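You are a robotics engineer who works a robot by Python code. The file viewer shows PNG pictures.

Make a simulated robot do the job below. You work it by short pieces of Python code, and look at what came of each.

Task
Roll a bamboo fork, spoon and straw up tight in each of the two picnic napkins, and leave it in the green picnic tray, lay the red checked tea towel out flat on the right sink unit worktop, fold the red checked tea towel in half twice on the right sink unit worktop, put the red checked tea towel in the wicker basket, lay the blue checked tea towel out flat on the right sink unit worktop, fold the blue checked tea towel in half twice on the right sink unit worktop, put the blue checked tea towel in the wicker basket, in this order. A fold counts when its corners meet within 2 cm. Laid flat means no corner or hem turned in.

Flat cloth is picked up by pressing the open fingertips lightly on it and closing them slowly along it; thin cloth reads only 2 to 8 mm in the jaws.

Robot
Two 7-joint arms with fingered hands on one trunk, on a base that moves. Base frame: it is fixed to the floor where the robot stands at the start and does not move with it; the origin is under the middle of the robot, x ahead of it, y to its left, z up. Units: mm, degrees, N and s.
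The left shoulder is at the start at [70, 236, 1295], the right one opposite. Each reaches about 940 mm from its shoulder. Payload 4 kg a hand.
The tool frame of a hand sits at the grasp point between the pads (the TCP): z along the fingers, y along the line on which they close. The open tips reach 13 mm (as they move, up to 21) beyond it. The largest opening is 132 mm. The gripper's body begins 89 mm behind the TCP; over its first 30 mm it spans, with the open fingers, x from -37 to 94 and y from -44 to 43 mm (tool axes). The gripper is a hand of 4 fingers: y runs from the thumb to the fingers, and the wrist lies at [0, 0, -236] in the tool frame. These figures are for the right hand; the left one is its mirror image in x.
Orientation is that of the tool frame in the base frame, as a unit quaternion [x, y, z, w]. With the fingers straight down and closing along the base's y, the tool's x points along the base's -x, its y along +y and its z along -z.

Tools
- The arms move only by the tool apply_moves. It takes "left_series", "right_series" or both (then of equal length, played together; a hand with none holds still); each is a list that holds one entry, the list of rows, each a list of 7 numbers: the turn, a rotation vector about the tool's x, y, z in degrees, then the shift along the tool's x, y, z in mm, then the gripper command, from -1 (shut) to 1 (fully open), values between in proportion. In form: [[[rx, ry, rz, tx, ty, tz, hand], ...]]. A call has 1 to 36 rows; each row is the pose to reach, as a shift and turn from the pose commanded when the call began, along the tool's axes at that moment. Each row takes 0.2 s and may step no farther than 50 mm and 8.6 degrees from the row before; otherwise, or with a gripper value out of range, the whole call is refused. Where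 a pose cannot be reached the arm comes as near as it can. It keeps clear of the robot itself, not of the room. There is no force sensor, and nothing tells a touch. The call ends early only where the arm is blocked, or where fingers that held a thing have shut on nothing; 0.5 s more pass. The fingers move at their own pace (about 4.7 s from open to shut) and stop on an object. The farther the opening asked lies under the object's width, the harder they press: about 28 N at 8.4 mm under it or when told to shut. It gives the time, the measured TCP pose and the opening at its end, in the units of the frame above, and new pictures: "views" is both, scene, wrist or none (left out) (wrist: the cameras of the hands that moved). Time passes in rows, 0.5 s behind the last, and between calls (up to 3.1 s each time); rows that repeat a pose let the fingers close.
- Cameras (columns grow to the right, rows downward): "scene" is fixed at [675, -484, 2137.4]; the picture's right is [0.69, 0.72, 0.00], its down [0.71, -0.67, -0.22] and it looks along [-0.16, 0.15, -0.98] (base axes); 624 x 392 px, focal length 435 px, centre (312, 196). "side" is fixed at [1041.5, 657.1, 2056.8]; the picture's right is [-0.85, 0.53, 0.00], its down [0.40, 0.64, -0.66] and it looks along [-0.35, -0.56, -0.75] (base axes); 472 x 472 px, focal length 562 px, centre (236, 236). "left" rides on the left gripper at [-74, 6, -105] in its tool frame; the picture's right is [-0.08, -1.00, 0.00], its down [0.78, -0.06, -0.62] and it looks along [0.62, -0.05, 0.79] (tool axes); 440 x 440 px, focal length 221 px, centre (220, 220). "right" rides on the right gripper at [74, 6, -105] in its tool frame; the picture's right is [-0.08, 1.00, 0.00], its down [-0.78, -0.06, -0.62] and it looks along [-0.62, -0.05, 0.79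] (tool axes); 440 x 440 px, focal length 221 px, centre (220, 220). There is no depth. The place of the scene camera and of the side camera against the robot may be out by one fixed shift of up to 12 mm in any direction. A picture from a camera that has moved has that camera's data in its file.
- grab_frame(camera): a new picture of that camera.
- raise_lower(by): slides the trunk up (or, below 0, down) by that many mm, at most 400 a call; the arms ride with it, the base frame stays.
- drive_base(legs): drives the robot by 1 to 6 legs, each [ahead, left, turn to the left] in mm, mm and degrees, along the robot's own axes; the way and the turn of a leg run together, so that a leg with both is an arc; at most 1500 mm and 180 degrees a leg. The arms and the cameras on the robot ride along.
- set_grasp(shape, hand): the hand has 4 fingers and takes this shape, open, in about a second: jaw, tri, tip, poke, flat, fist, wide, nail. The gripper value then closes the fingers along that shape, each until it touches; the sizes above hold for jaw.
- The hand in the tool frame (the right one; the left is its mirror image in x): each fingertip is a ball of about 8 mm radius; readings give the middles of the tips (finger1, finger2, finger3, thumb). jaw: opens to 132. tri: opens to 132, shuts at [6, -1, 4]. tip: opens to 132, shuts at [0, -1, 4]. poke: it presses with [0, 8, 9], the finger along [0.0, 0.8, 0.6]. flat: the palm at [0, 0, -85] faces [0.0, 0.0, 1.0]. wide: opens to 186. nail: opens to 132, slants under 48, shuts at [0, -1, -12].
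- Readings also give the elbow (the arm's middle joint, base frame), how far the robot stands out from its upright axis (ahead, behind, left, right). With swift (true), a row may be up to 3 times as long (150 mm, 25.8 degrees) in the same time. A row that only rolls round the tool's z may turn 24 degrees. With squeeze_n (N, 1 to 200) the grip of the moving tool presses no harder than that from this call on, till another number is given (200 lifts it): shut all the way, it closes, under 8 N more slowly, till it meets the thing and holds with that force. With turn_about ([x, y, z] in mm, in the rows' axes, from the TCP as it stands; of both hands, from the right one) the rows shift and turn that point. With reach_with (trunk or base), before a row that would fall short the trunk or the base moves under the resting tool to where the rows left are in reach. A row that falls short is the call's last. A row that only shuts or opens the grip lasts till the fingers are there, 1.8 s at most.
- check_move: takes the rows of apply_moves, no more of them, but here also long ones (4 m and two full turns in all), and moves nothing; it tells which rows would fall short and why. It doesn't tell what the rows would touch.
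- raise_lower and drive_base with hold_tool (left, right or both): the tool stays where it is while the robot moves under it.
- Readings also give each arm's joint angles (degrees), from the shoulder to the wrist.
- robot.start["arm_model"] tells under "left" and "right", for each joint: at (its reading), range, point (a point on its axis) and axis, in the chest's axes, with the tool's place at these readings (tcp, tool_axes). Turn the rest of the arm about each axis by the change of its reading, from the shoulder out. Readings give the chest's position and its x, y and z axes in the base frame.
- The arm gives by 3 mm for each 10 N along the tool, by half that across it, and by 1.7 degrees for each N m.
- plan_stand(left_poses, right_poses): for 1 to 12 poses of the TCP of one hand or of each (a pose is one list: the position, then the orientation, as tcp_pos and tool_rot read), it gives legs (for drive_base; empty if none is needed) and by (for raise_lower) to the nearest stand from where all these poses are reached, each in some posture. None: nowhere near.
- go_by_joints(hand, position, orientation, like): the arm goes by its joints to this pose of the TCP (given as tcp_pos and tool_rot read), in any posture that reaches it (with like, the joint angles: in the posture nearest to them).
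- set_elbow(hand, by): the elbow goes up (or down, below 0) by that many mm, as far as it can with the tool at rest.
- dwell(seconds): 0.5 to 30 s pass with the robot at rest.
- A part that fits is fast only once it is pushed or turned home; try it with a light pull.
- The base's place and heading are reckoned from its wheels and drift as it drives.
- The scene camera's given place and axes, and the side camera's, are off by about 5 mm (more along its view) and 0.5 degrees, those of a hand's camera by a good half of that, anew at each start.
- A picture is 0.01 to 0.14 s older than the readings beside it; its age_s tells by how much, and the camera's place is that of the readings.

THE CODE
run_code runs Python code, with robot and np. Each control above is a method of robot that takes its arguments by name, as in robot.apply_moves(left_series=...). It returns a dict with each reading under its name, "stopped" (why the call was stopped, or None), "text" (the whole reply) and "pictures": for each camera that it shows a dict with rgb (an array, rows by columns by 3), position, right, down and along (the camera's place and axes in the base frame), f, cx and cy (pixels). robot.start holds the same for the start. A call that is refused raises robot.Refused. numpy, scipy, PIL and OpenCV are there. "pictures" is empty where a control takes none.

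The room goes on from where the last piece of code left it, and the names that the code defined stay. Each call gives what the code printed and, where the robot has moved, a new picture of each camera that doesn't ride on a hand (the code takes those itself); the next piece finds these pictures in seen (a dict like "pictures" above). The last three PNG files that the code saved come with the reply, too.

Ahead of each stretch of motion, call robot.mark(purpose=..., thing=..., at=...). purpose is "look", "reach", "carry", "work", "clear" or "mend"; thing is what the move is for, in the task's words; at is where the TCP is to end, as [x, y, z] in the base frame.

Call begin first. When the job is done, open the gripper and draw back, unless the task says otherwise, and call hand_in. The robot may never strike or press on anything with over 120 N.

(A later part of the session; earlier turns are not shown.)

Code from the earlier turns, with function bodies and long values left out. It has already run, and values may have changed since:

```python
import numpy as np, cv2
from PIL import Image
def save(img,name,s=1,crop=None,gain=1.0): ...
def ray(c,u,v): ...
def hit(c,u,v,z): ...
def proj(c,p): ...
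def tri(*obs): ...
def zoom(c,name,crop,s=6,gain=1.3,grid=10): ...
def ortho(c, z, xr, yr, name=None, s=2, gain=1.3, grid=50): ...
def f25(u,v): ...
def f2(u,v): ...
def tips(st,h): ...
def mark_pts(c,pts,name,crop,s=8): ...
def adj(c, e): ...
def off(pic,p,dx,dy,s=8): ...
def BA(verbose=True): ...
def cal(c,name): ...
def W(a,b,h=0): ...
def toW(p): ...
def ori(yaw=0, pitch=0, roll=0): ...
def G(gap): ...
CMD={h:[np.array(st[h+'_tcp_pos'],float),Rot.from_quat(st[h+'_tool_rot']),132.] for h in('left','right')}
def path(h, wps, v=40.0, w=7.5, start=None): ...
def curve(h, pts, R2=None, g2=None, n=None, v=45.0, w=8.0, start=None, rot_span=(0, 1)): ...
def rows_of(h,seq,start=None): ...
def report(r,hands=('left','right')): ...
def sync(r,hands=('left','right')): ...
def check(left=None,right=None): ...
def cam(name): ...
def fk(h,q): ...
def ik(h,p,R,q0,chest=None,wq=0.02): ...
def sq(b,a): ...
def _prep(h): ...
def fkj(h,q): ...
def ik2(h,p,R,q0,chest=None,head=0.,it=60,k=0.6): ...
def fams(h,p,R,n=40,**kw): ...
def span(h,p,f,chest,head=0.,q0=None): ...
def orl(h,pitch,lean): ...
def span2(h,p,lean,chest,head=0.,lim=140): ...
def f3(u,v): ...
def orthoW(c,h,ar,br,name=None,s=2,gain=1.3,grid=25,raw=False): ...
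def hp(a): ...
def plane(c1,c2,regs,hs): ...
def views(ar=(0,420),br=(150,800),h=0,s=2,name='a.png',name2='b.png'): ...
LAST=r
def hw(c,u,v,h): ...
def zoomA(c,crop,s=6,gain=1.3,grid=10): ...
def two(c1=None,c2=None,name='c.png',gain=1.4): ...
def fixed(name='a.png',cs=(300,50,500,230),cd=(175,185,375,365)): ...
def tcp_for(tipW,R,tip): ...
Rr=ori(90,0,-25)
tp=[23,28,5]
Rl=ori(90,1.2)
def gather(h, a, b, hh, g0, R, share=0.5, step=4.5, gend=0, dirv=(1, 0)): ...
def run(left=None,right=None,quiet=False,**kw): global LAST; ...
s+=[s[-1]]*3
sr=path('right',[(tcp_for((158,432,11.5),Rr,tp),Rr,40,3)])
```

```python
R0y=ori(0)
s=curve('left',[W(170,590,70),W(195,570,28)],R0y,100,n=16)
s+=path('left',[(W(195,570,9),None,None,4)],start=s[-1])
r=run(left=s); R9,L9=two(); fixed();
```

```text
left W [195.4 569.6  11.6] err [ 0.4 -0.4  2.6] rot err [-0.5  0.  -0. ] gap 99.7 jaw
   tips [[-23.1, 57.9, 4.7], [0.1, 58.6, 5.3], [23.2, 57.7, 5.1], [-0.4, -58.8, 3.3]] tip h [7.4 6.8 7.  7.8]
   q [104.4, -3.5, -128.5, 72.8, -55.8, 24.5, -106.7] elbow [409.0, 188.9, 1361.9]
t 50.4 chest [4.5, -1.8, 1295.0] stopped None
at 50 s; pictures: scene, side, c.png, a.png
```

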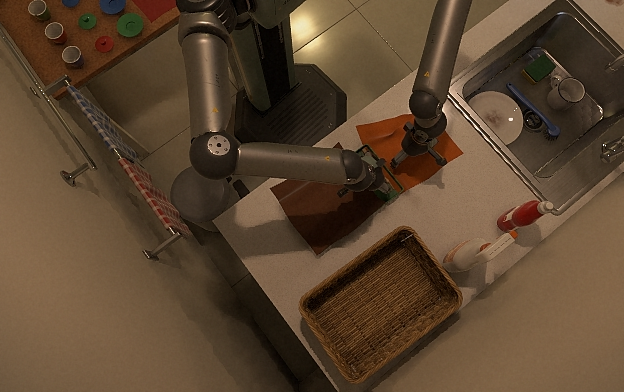

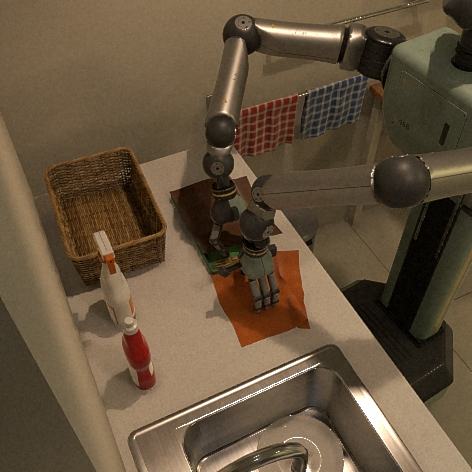

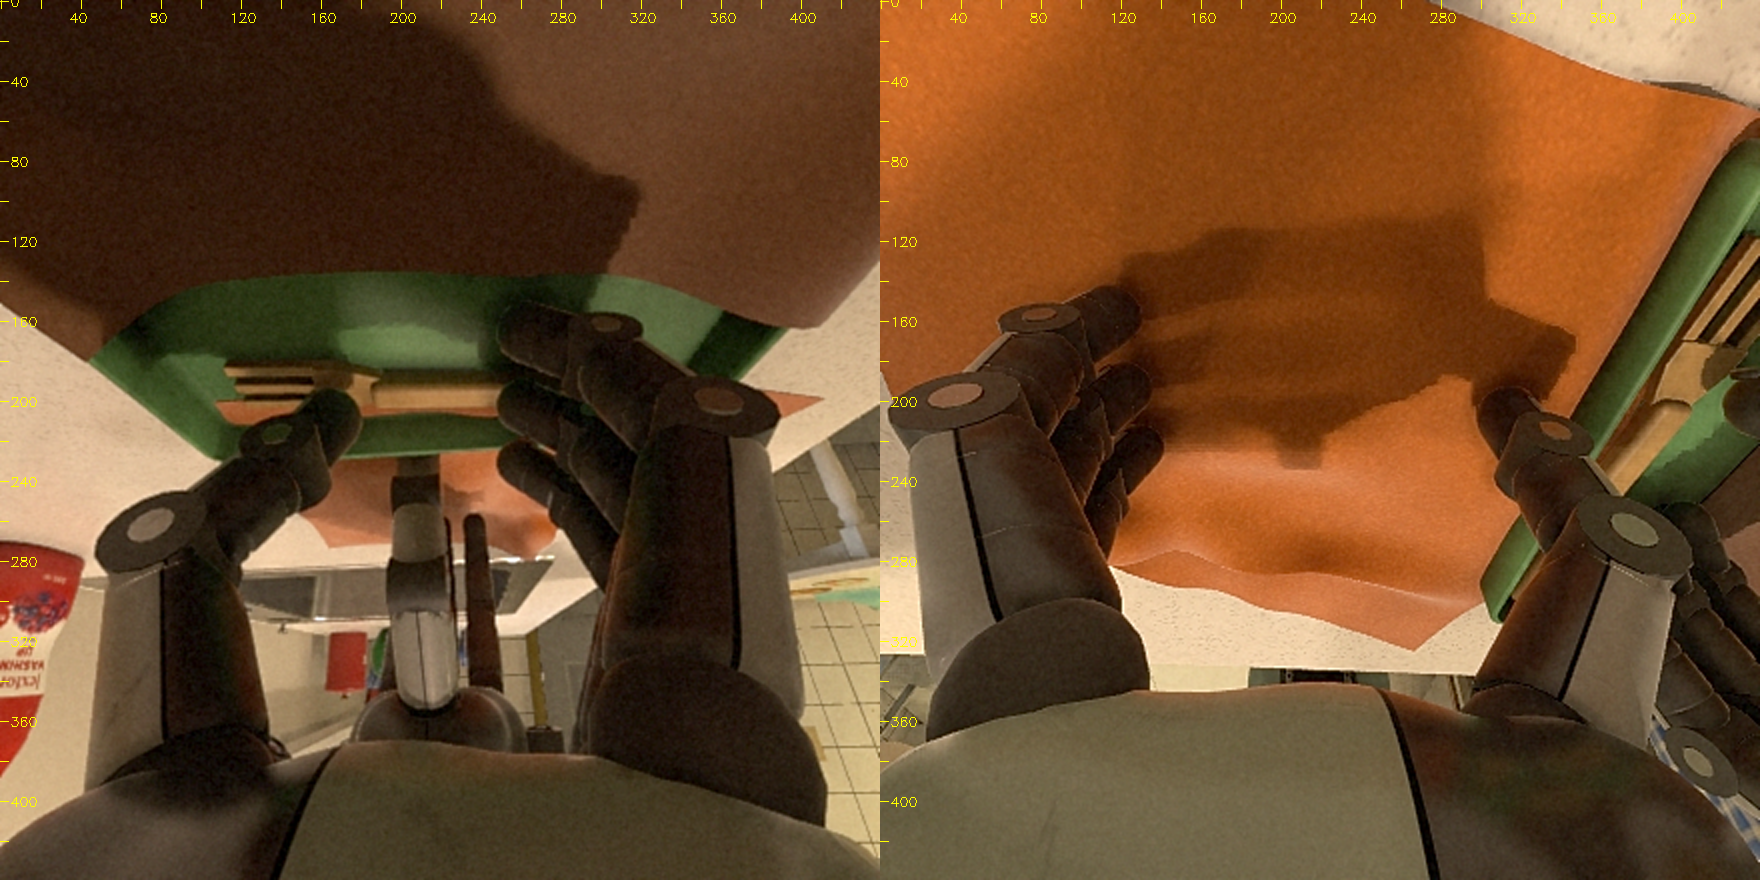

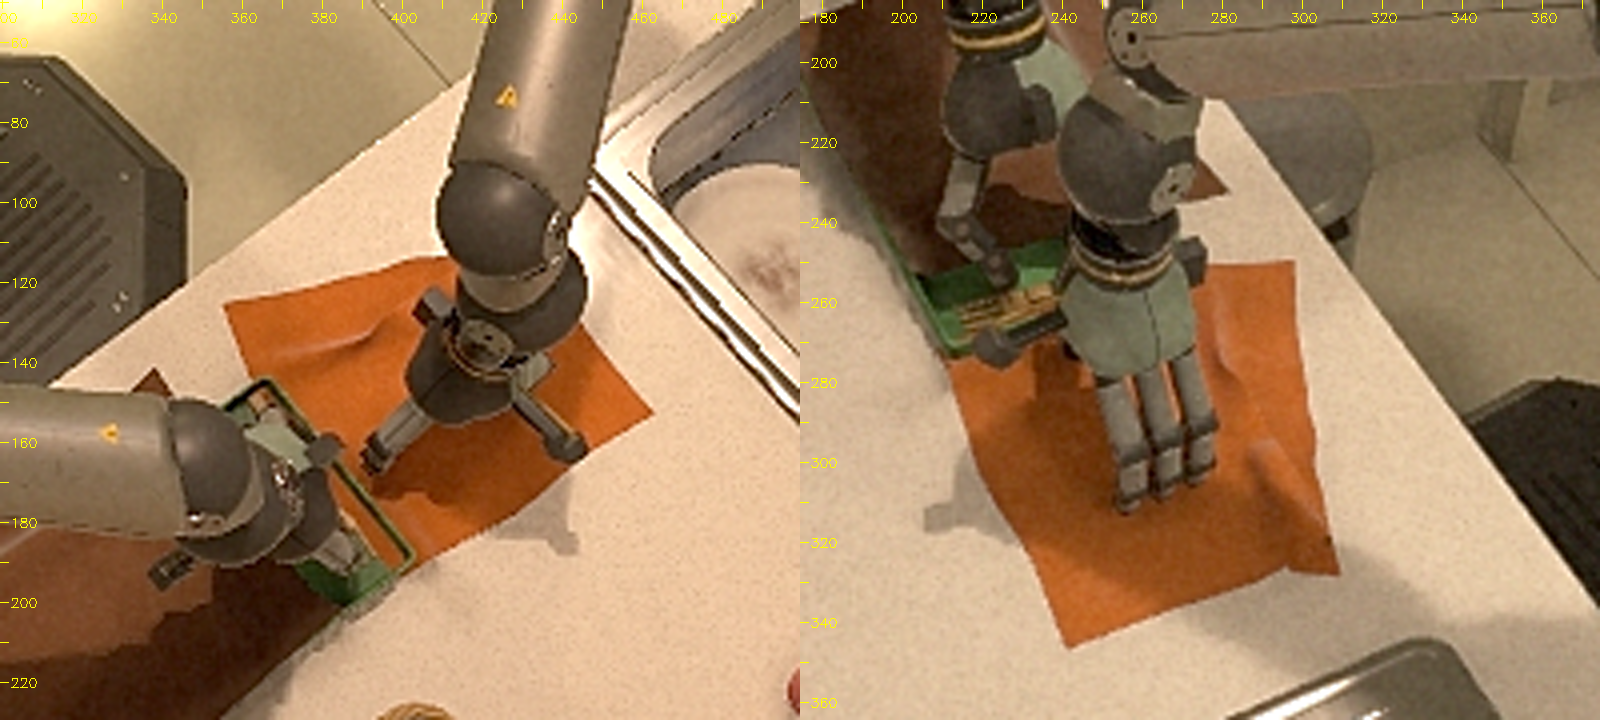

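```python
def sweep(h,g0,g1,pose_of,step=4.5,other=None,**kw):
    # pose_of(gap)->(pos,rot); resumes if the call ends early on a buckling cloth
    g=g0
    for attempt in range(5):
        gs=list(np.arange(g-step,g1+2,-step))+[g1]
        s=[(*pose_of(x),float(x)) for x in gs]
        if attempt: s=[(*pose_of(g),float(g))]*2+s
        r=run(**{h:s},quiet=True,**kw)
        if not r['stopped']: break
        g=min(g,r[h+'_finger_gap'])
        if g<=g1+3: break
    report(r,[h]); return r
po=lambda g:(W(195,570-(100-g)*0.47,9),ori(0,0,-0.7-1.8*(100-g)/100))
r=sweep('left',100,28,po); R9,L9=two(); fixed();
```

```text
left W [196.2 534.5  12.4] err [ 1.2 -1.6  3.4] rot err [ 0.6 -0.  -0.2] gap 33.9 jaw
   tips [[-23.2, 21.9, 4.4], [0.5, 21.5, 4.8], [23.6, 21.6, 5.1], [0.4, -28.3, 2.4]] tip h [8.5 8.1 7.8 9.3]
   q [102.6, -9.1, -126.7, 66.5, -59.4, 25.6, -107.0] elbow [405.0, 155.9, 1349.8]
t 54.1 chest [3.9, -2.1, 1294.3] stopped None
at 55 s; pictures: scene, side, c.png, a.png
```

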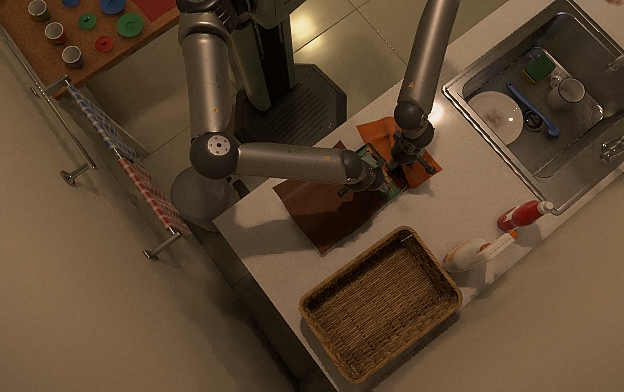

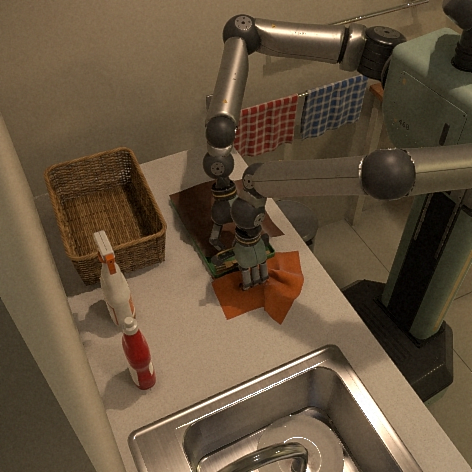

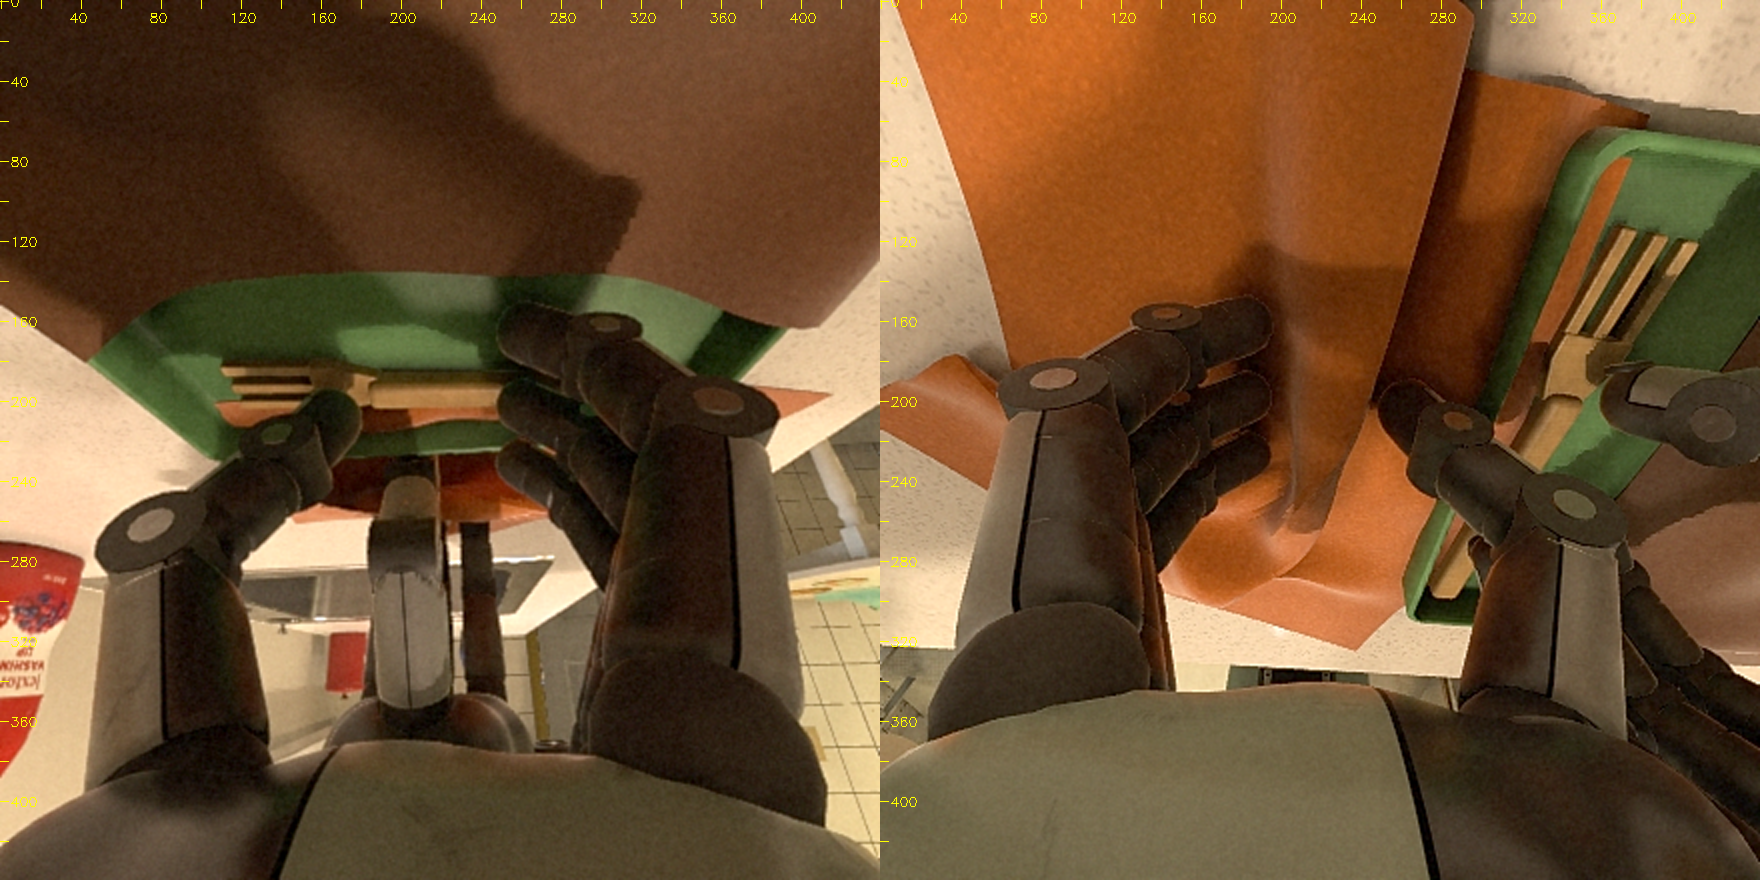

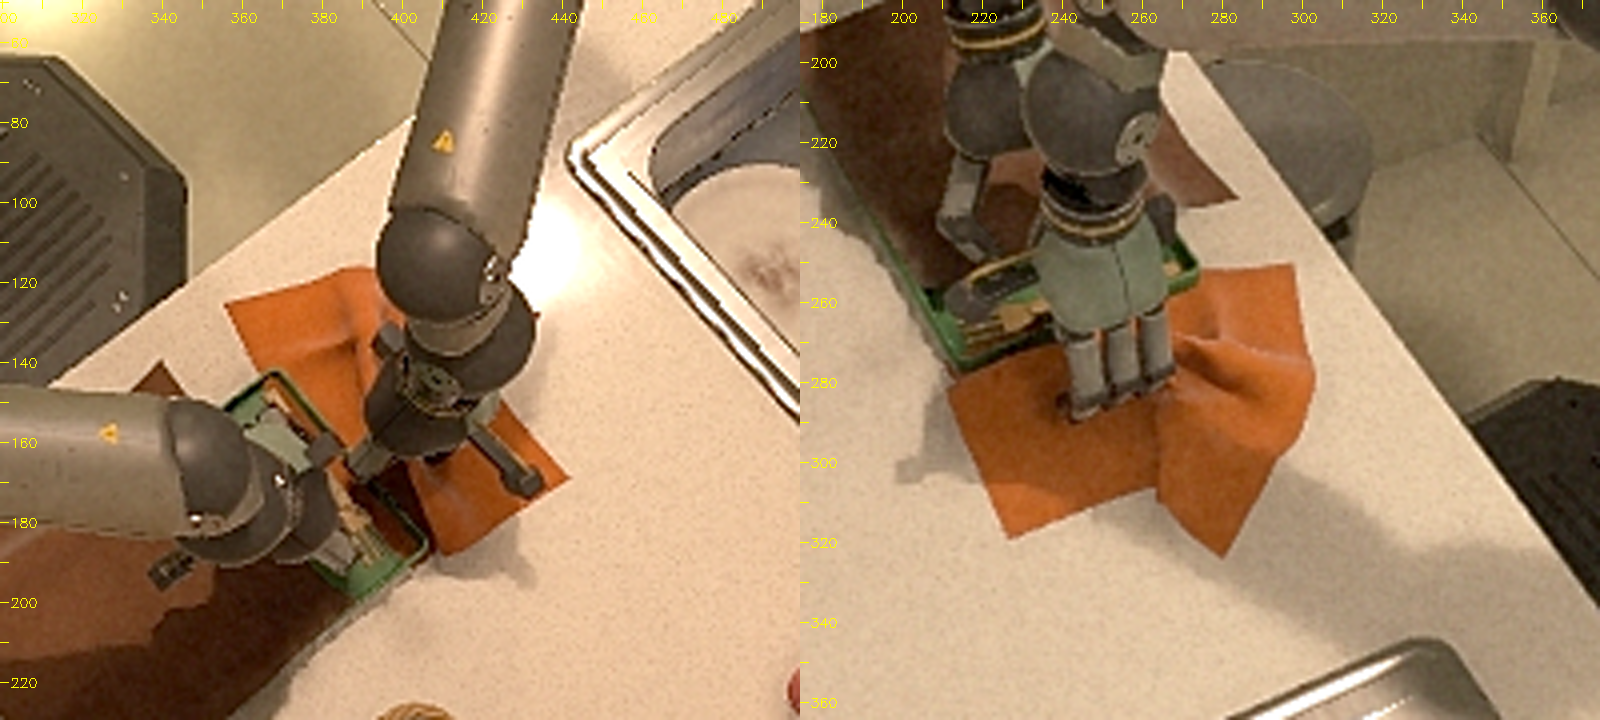

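```python
po=lambda g:(W(195,536-(28-g)*0.25,9.5),ori(0,0,-2.3))
s=[(*po(g),float(g)) for g in(24,19,14,9,0,0,0,0)]
r=run(left=s,squeeze_n=12); R9,L9=two(); fixed();
```

```text
left W [195.6 529.7  11.3] err [0.6 0.7 1.8] rot err [ 0.2 -0.  -0.2] gap 8.1 jaw
   tips [[-23.4, 7.0, 3.7], [0.2, 10.7, 4.4], [23.6, 8.8, 4.0], [-0.3, -7.8, 1.4]] tip h [7.9 7.3 7.6 9.6]
   q [102.4, -10.7, -127.1, 65.2, -60.0, 26.1, -106.8] elbow [403.0, 147.0, 1348.2]
t 57.5 chest [4.4, -1.7, 1294.3] stopped None
at 57 s; pictures: scene, side, c.png, a.png
```

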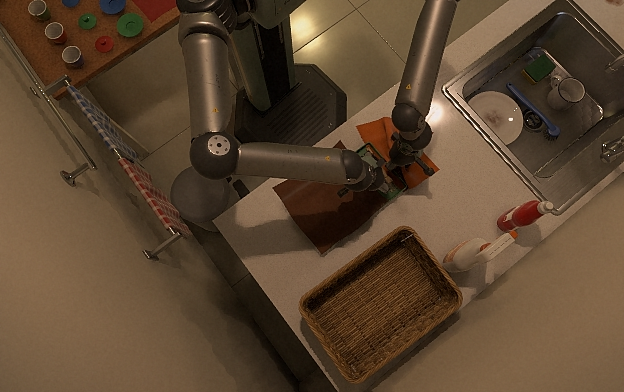

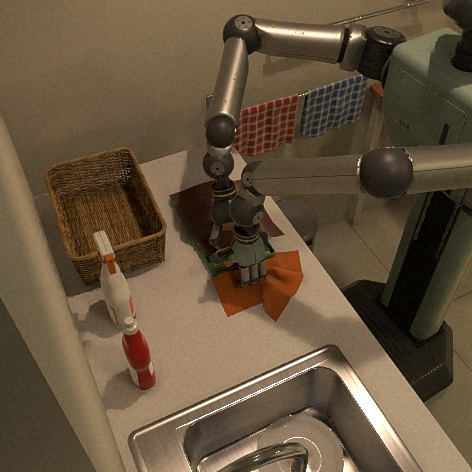

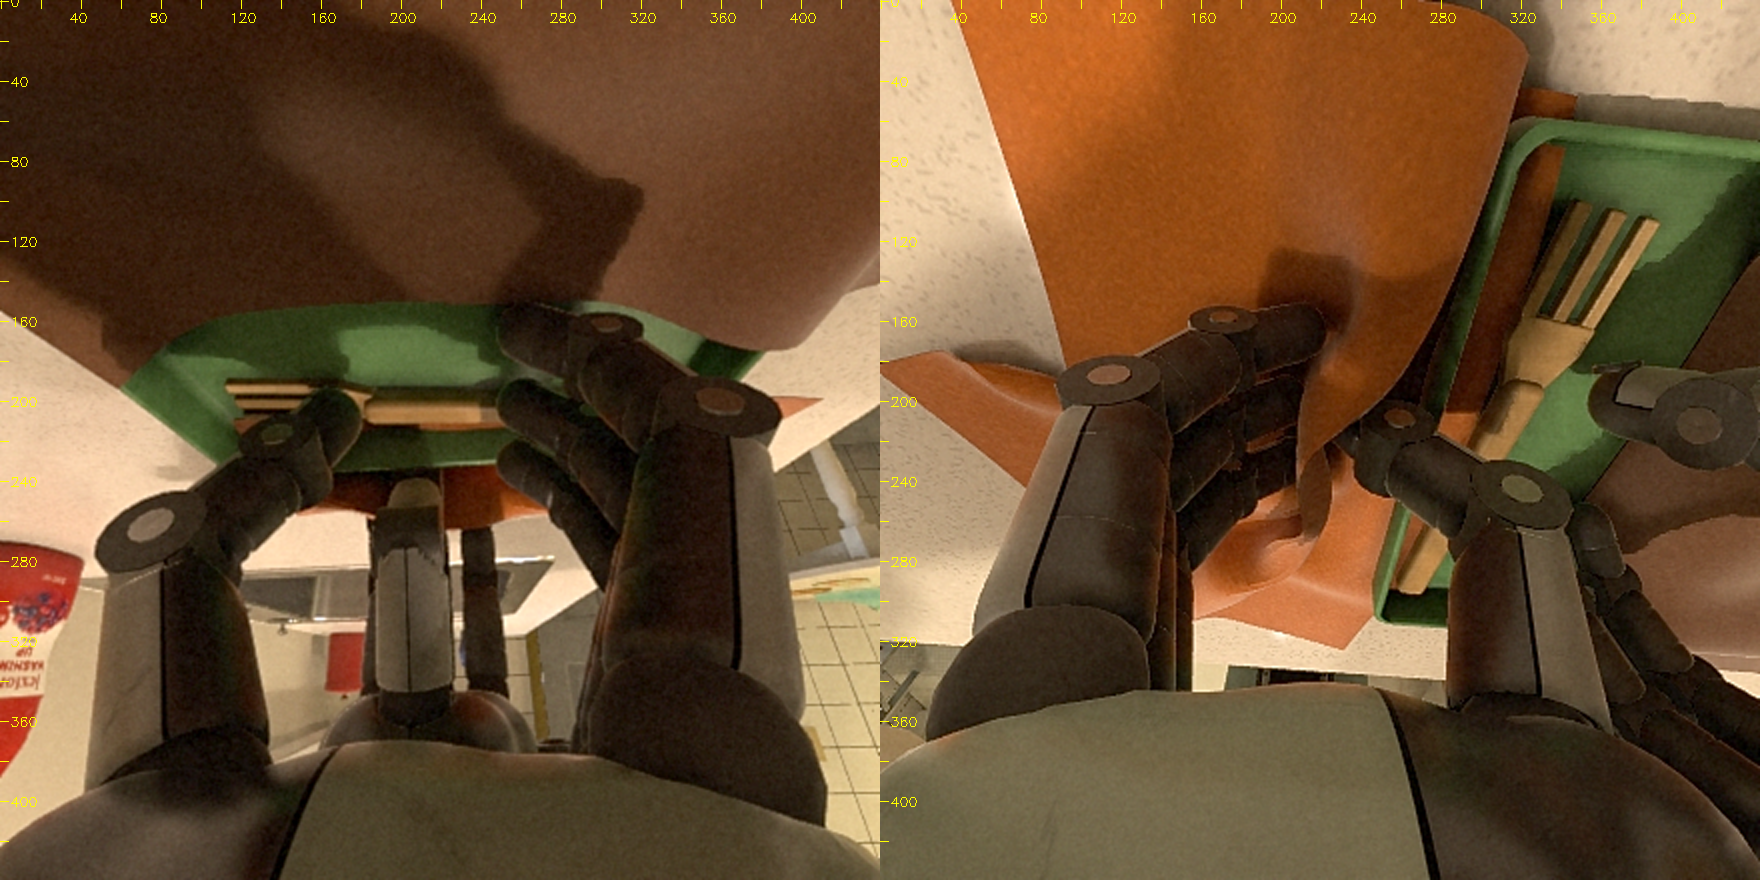

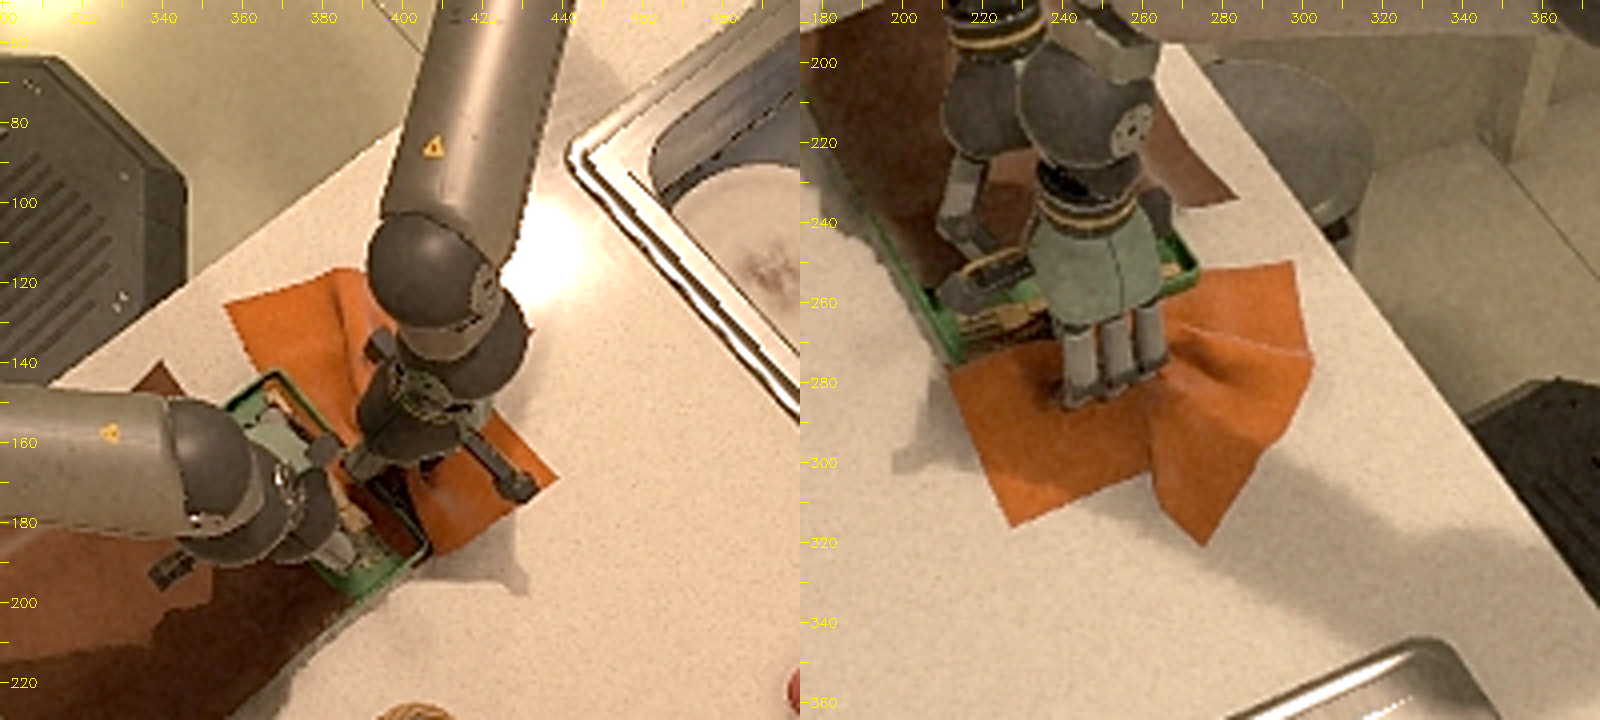

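```python
pr=toW(LAST['right_tcp_pos'])
r=run(right=path('right',[(W(pr[0],pr[1],pr[2]-4.5),Rr,40,2)]),
      left=path('left',[(W(195,527,20),None,0,2),(W(193,508,40),None,0,3),(W(192,497,62),ori(0),0,4)])); R9,L9=two(); fixed();
```

```text
left W [192.  496.3  62.1] err [ 0.  -0.7  0.1] rot err [-0.1 -0.1 -0. ] gap 0.4 jaw
   tips [[-22.6, 2.0, 2.6], [-0.3, 10.6, 5.8], [21.6, 2.9, 3.1], [-0.2, -6.7, 2.2]] tip h [59.5 56.3 59.  59.9]
   q [107.0, -12.1, -123.2, 65.3, -62.2, 29.7, -105.8] elbow [395.0, 137.0, 1376.0]
right W [185.8 450.6  30.8] err [-0.6  0.   4.5] rot err [ 0. -0. -0.] gap 40.0 jaw
   tips [[22.7, 27.9, 5.1], [-0.3, 28.3, 5.2], [-23.3, 28.0, 5.5], [-0.5, -30.6, 3.9]] tip h [16.5 26.2 35.6 27.5]
   q [99.4, 41.7, -116.3, 98.3, -46.5, 15.2, -24.6] elbow [347.0, -444.9, 1326.1]
t 59.8 chest [3.9, -1.9, 1294.3] stopped None
at 60 s; pictures: scene, side, c.png, a.png
```

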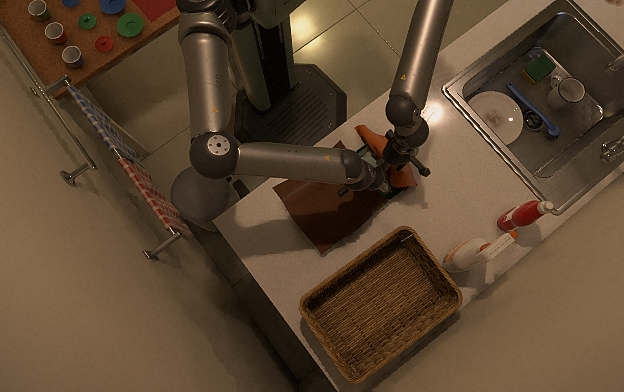

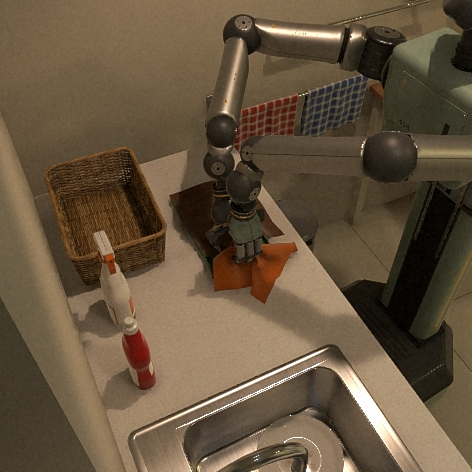

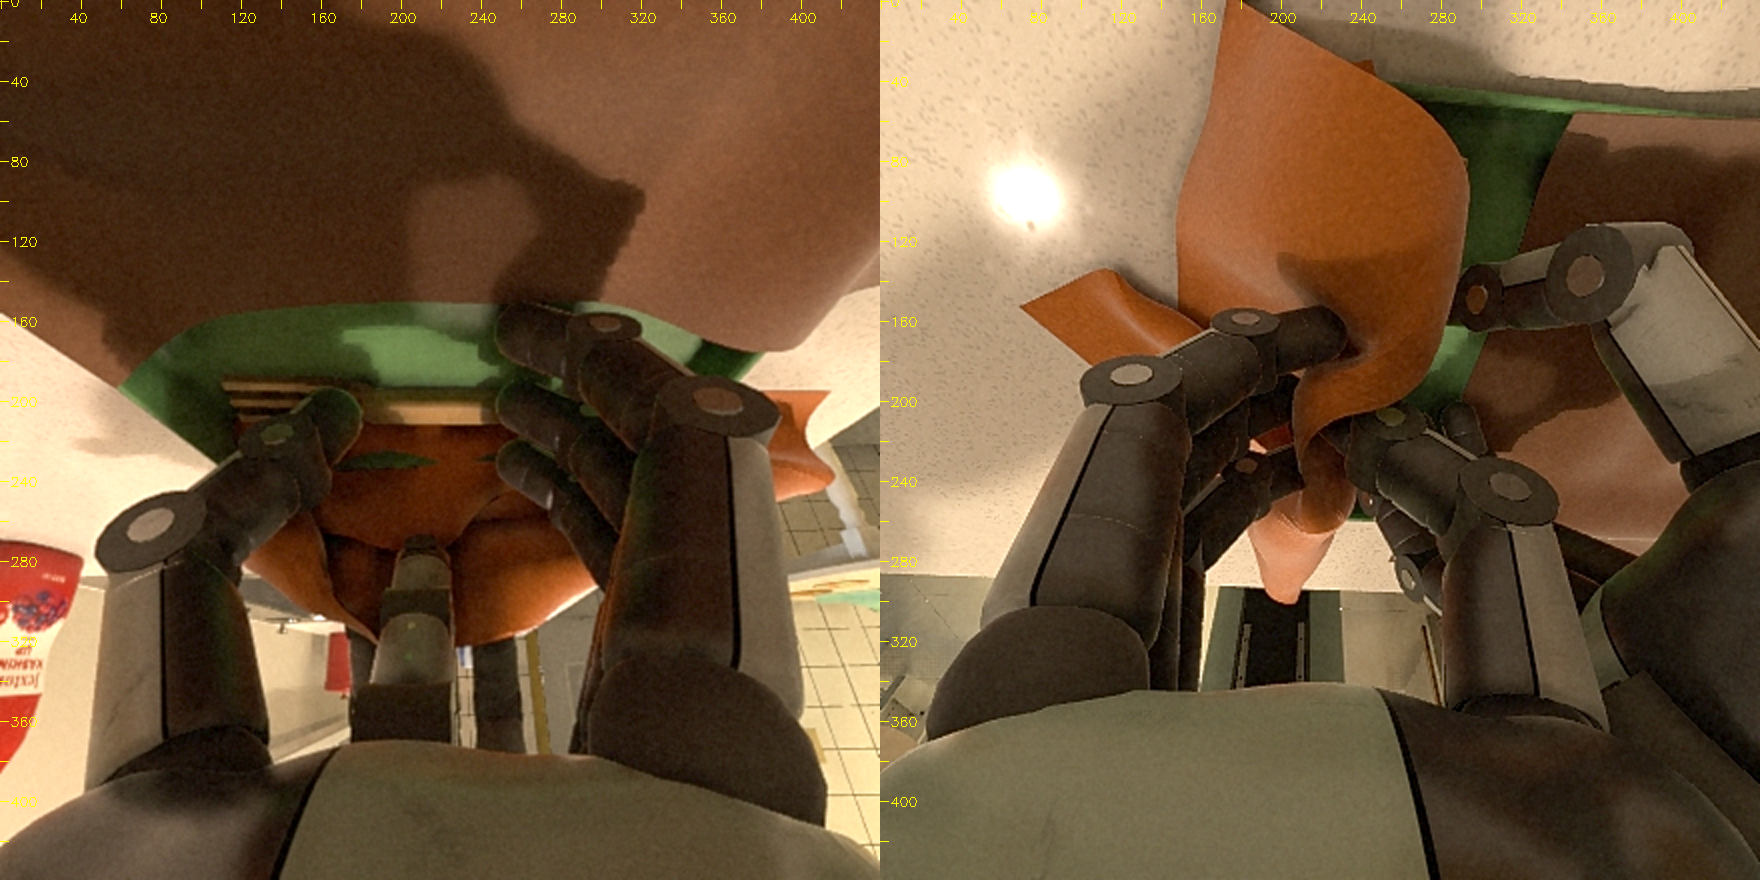

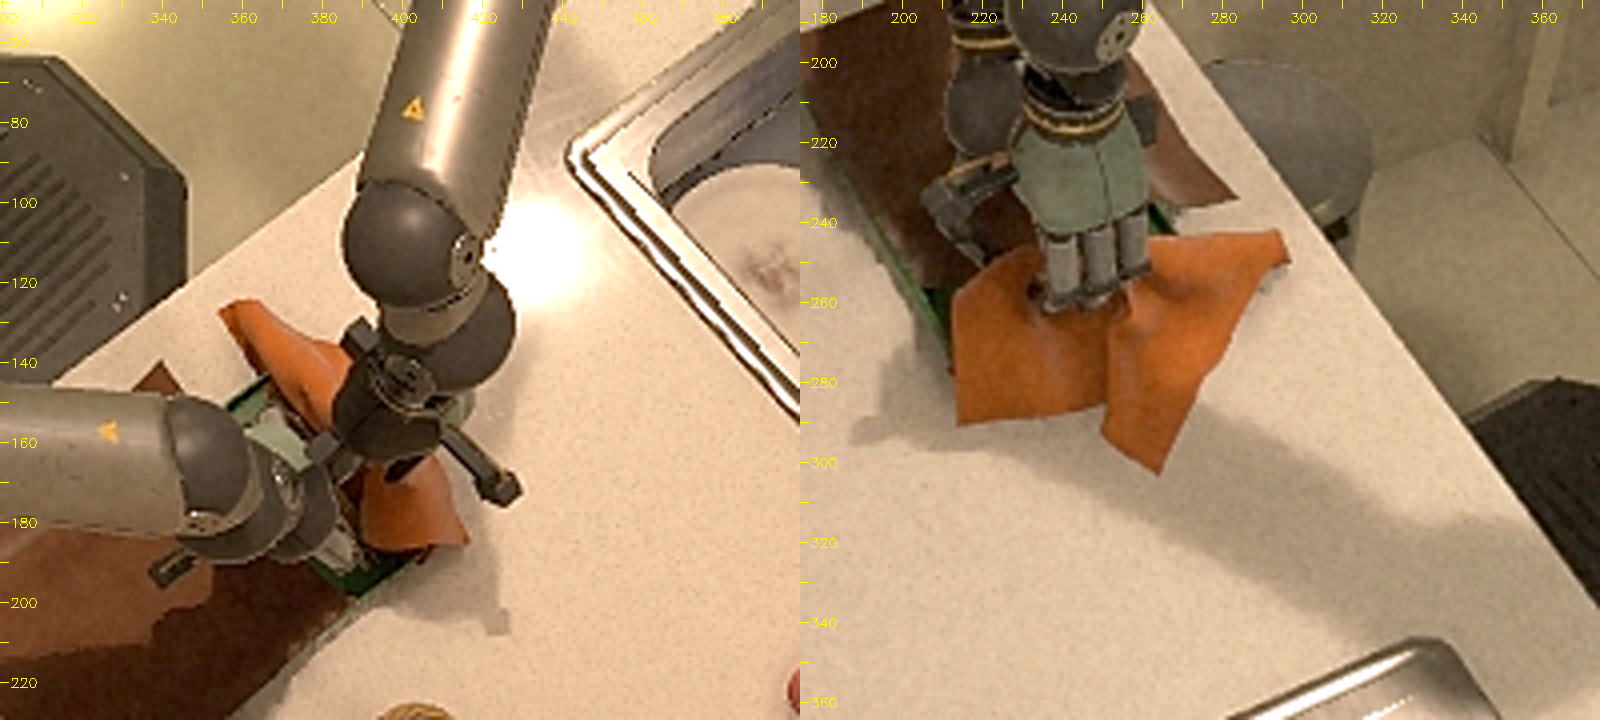

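```python
r=run(left=path('left',[(W(190,497,105),None,0,7)])); R9,L9=two(); fixed(); report(r,['right'])
```

```text
left W [189.7 497.5 103.2] err [-0.3  0.5 -1.8] rot err [ 0.1  0.1 -0. ] gap 0.4 jaw
   tips [[-23.5, 1.2, 2.0], [-0.3, 10.6, 5.8], [23.2, 2.1, 2.8], [-0.2, -6.7, 2.2]] tip h [101.2  97.4 100.4 101. ]
   q [111.3, -10.9, -121.0, 67.1, -64.6, 32.6, -106.1] elbow [389.1, 144.0, 1402.0]
t 61.9 chest [4.3, -1.8, 1294.2] stopped None
right W [186.2 450.6  31. ] err [-0.2  0.1  4.7] rot err [ 0. -0. -0.] gap 39.8 jaw
   tips [[22.7, 27.9, 5.1], [-0.3, 28.3, 5.2], [-23.3, 28.0, 5.5], [-0.5, -30.6, 3.9]] tip h [16.7 26.4 35.8 27.7]
   q [99.5, 41.6, -116.3, 98.3, -46.6, 15.3, -24.6] elbow [347.0, -445.0, 1327.0]
t 61.9 chest [4.3, -1.8, 1294.2] stopped None
at 62 s; pictures: scene, side, c.png, a.png
```

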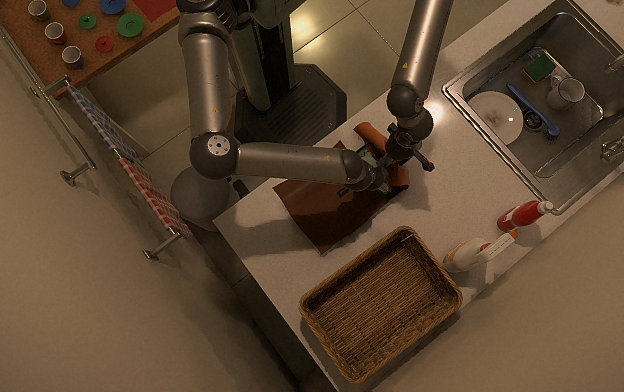

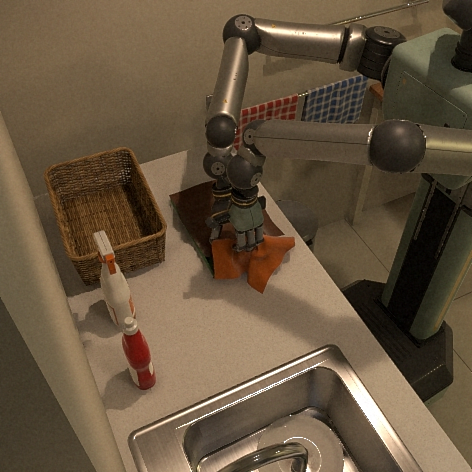

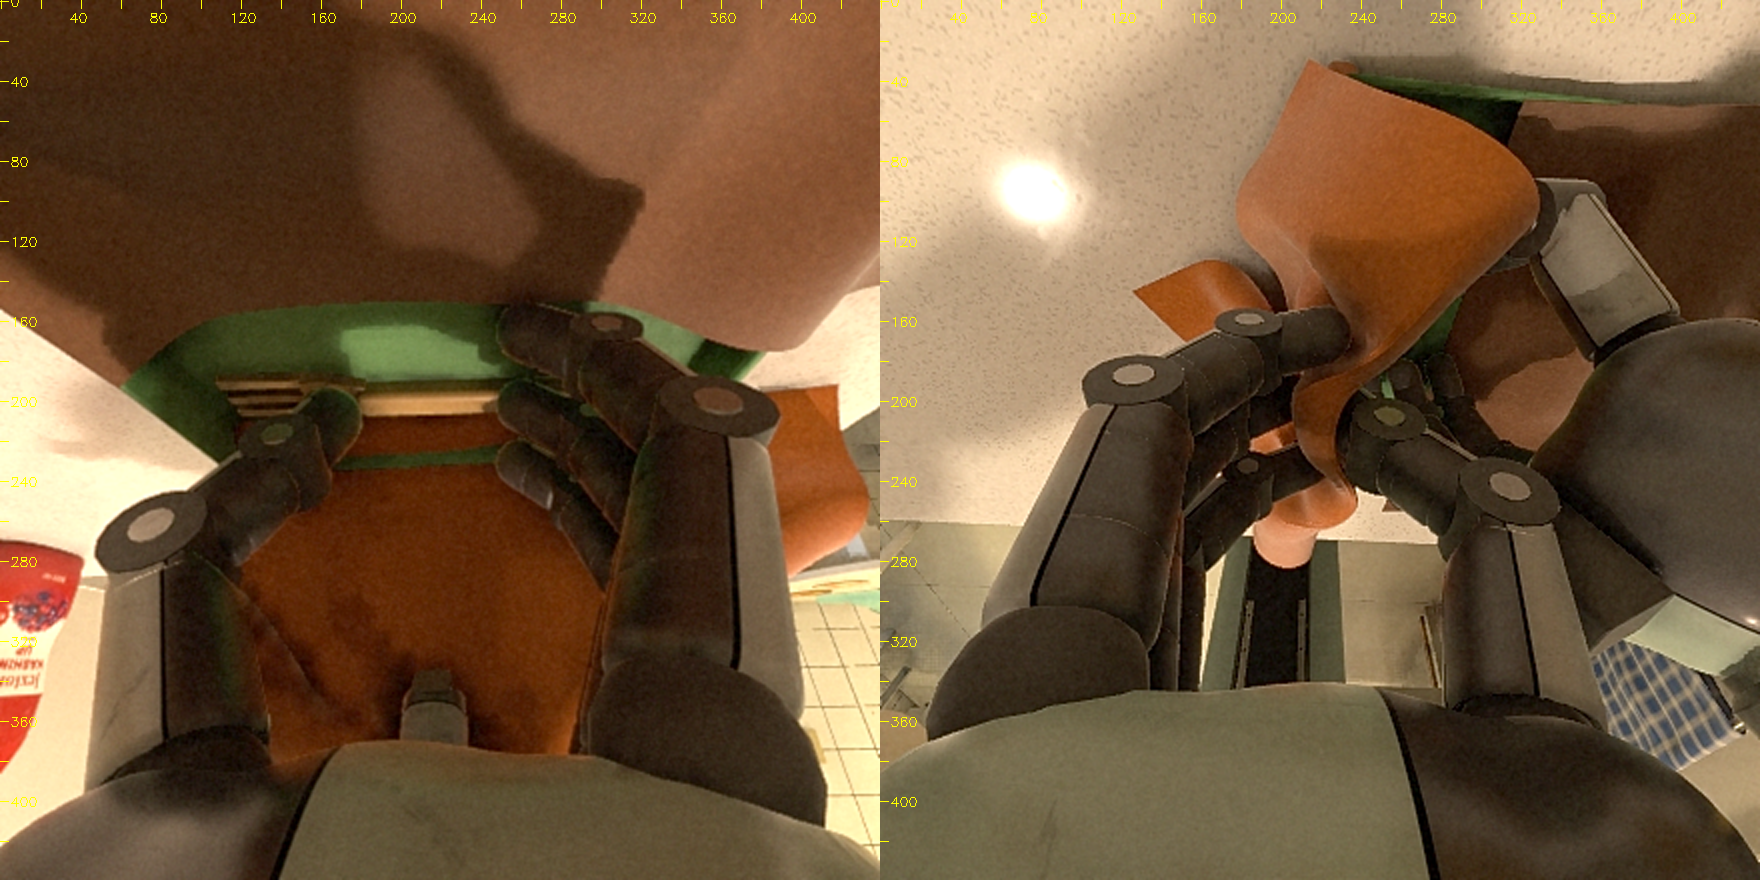

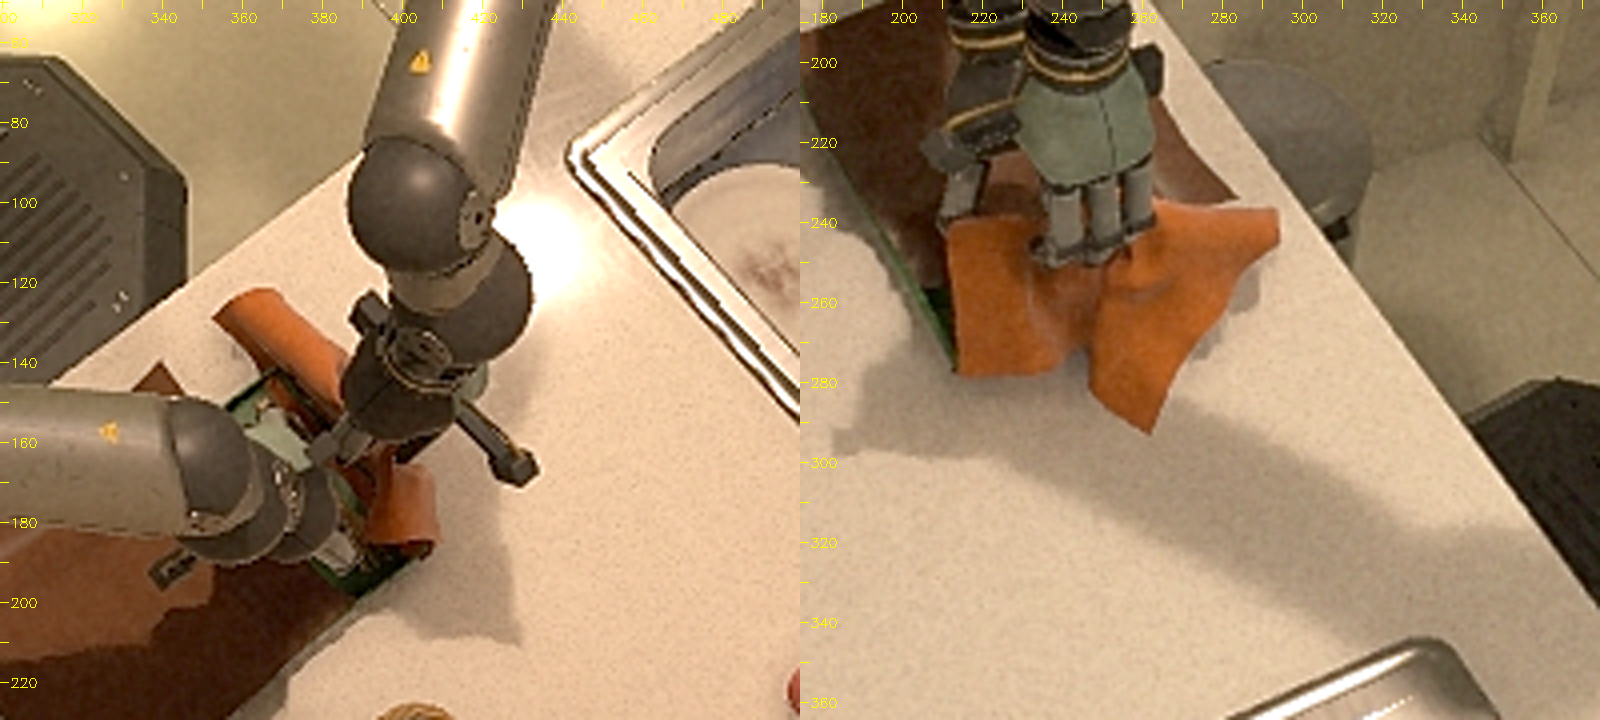

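```python
acc=np.mean([cam('right')['rgb'].astype(float) for _ in range(6)],0)
c=dict(R9); c['rgb']=acc
Image.fromarray(zoomA(c,(90,160,440,390),4.5,3.0)).save('a.png')
Image.fromarray(zoomA(L9,(110,10,340,300),4,1.8)).save('b.png')
S,D=cam('scene'),cam('side')
Image.fromarray(np.hstack([zoomA(S,(340,110,440,210),8,2.2),zoomA(D,(200,210,300,310),8,1.6)])).save('c.png')
```

```text
at 62 s; pictures: a.png, b.png, c.png
```

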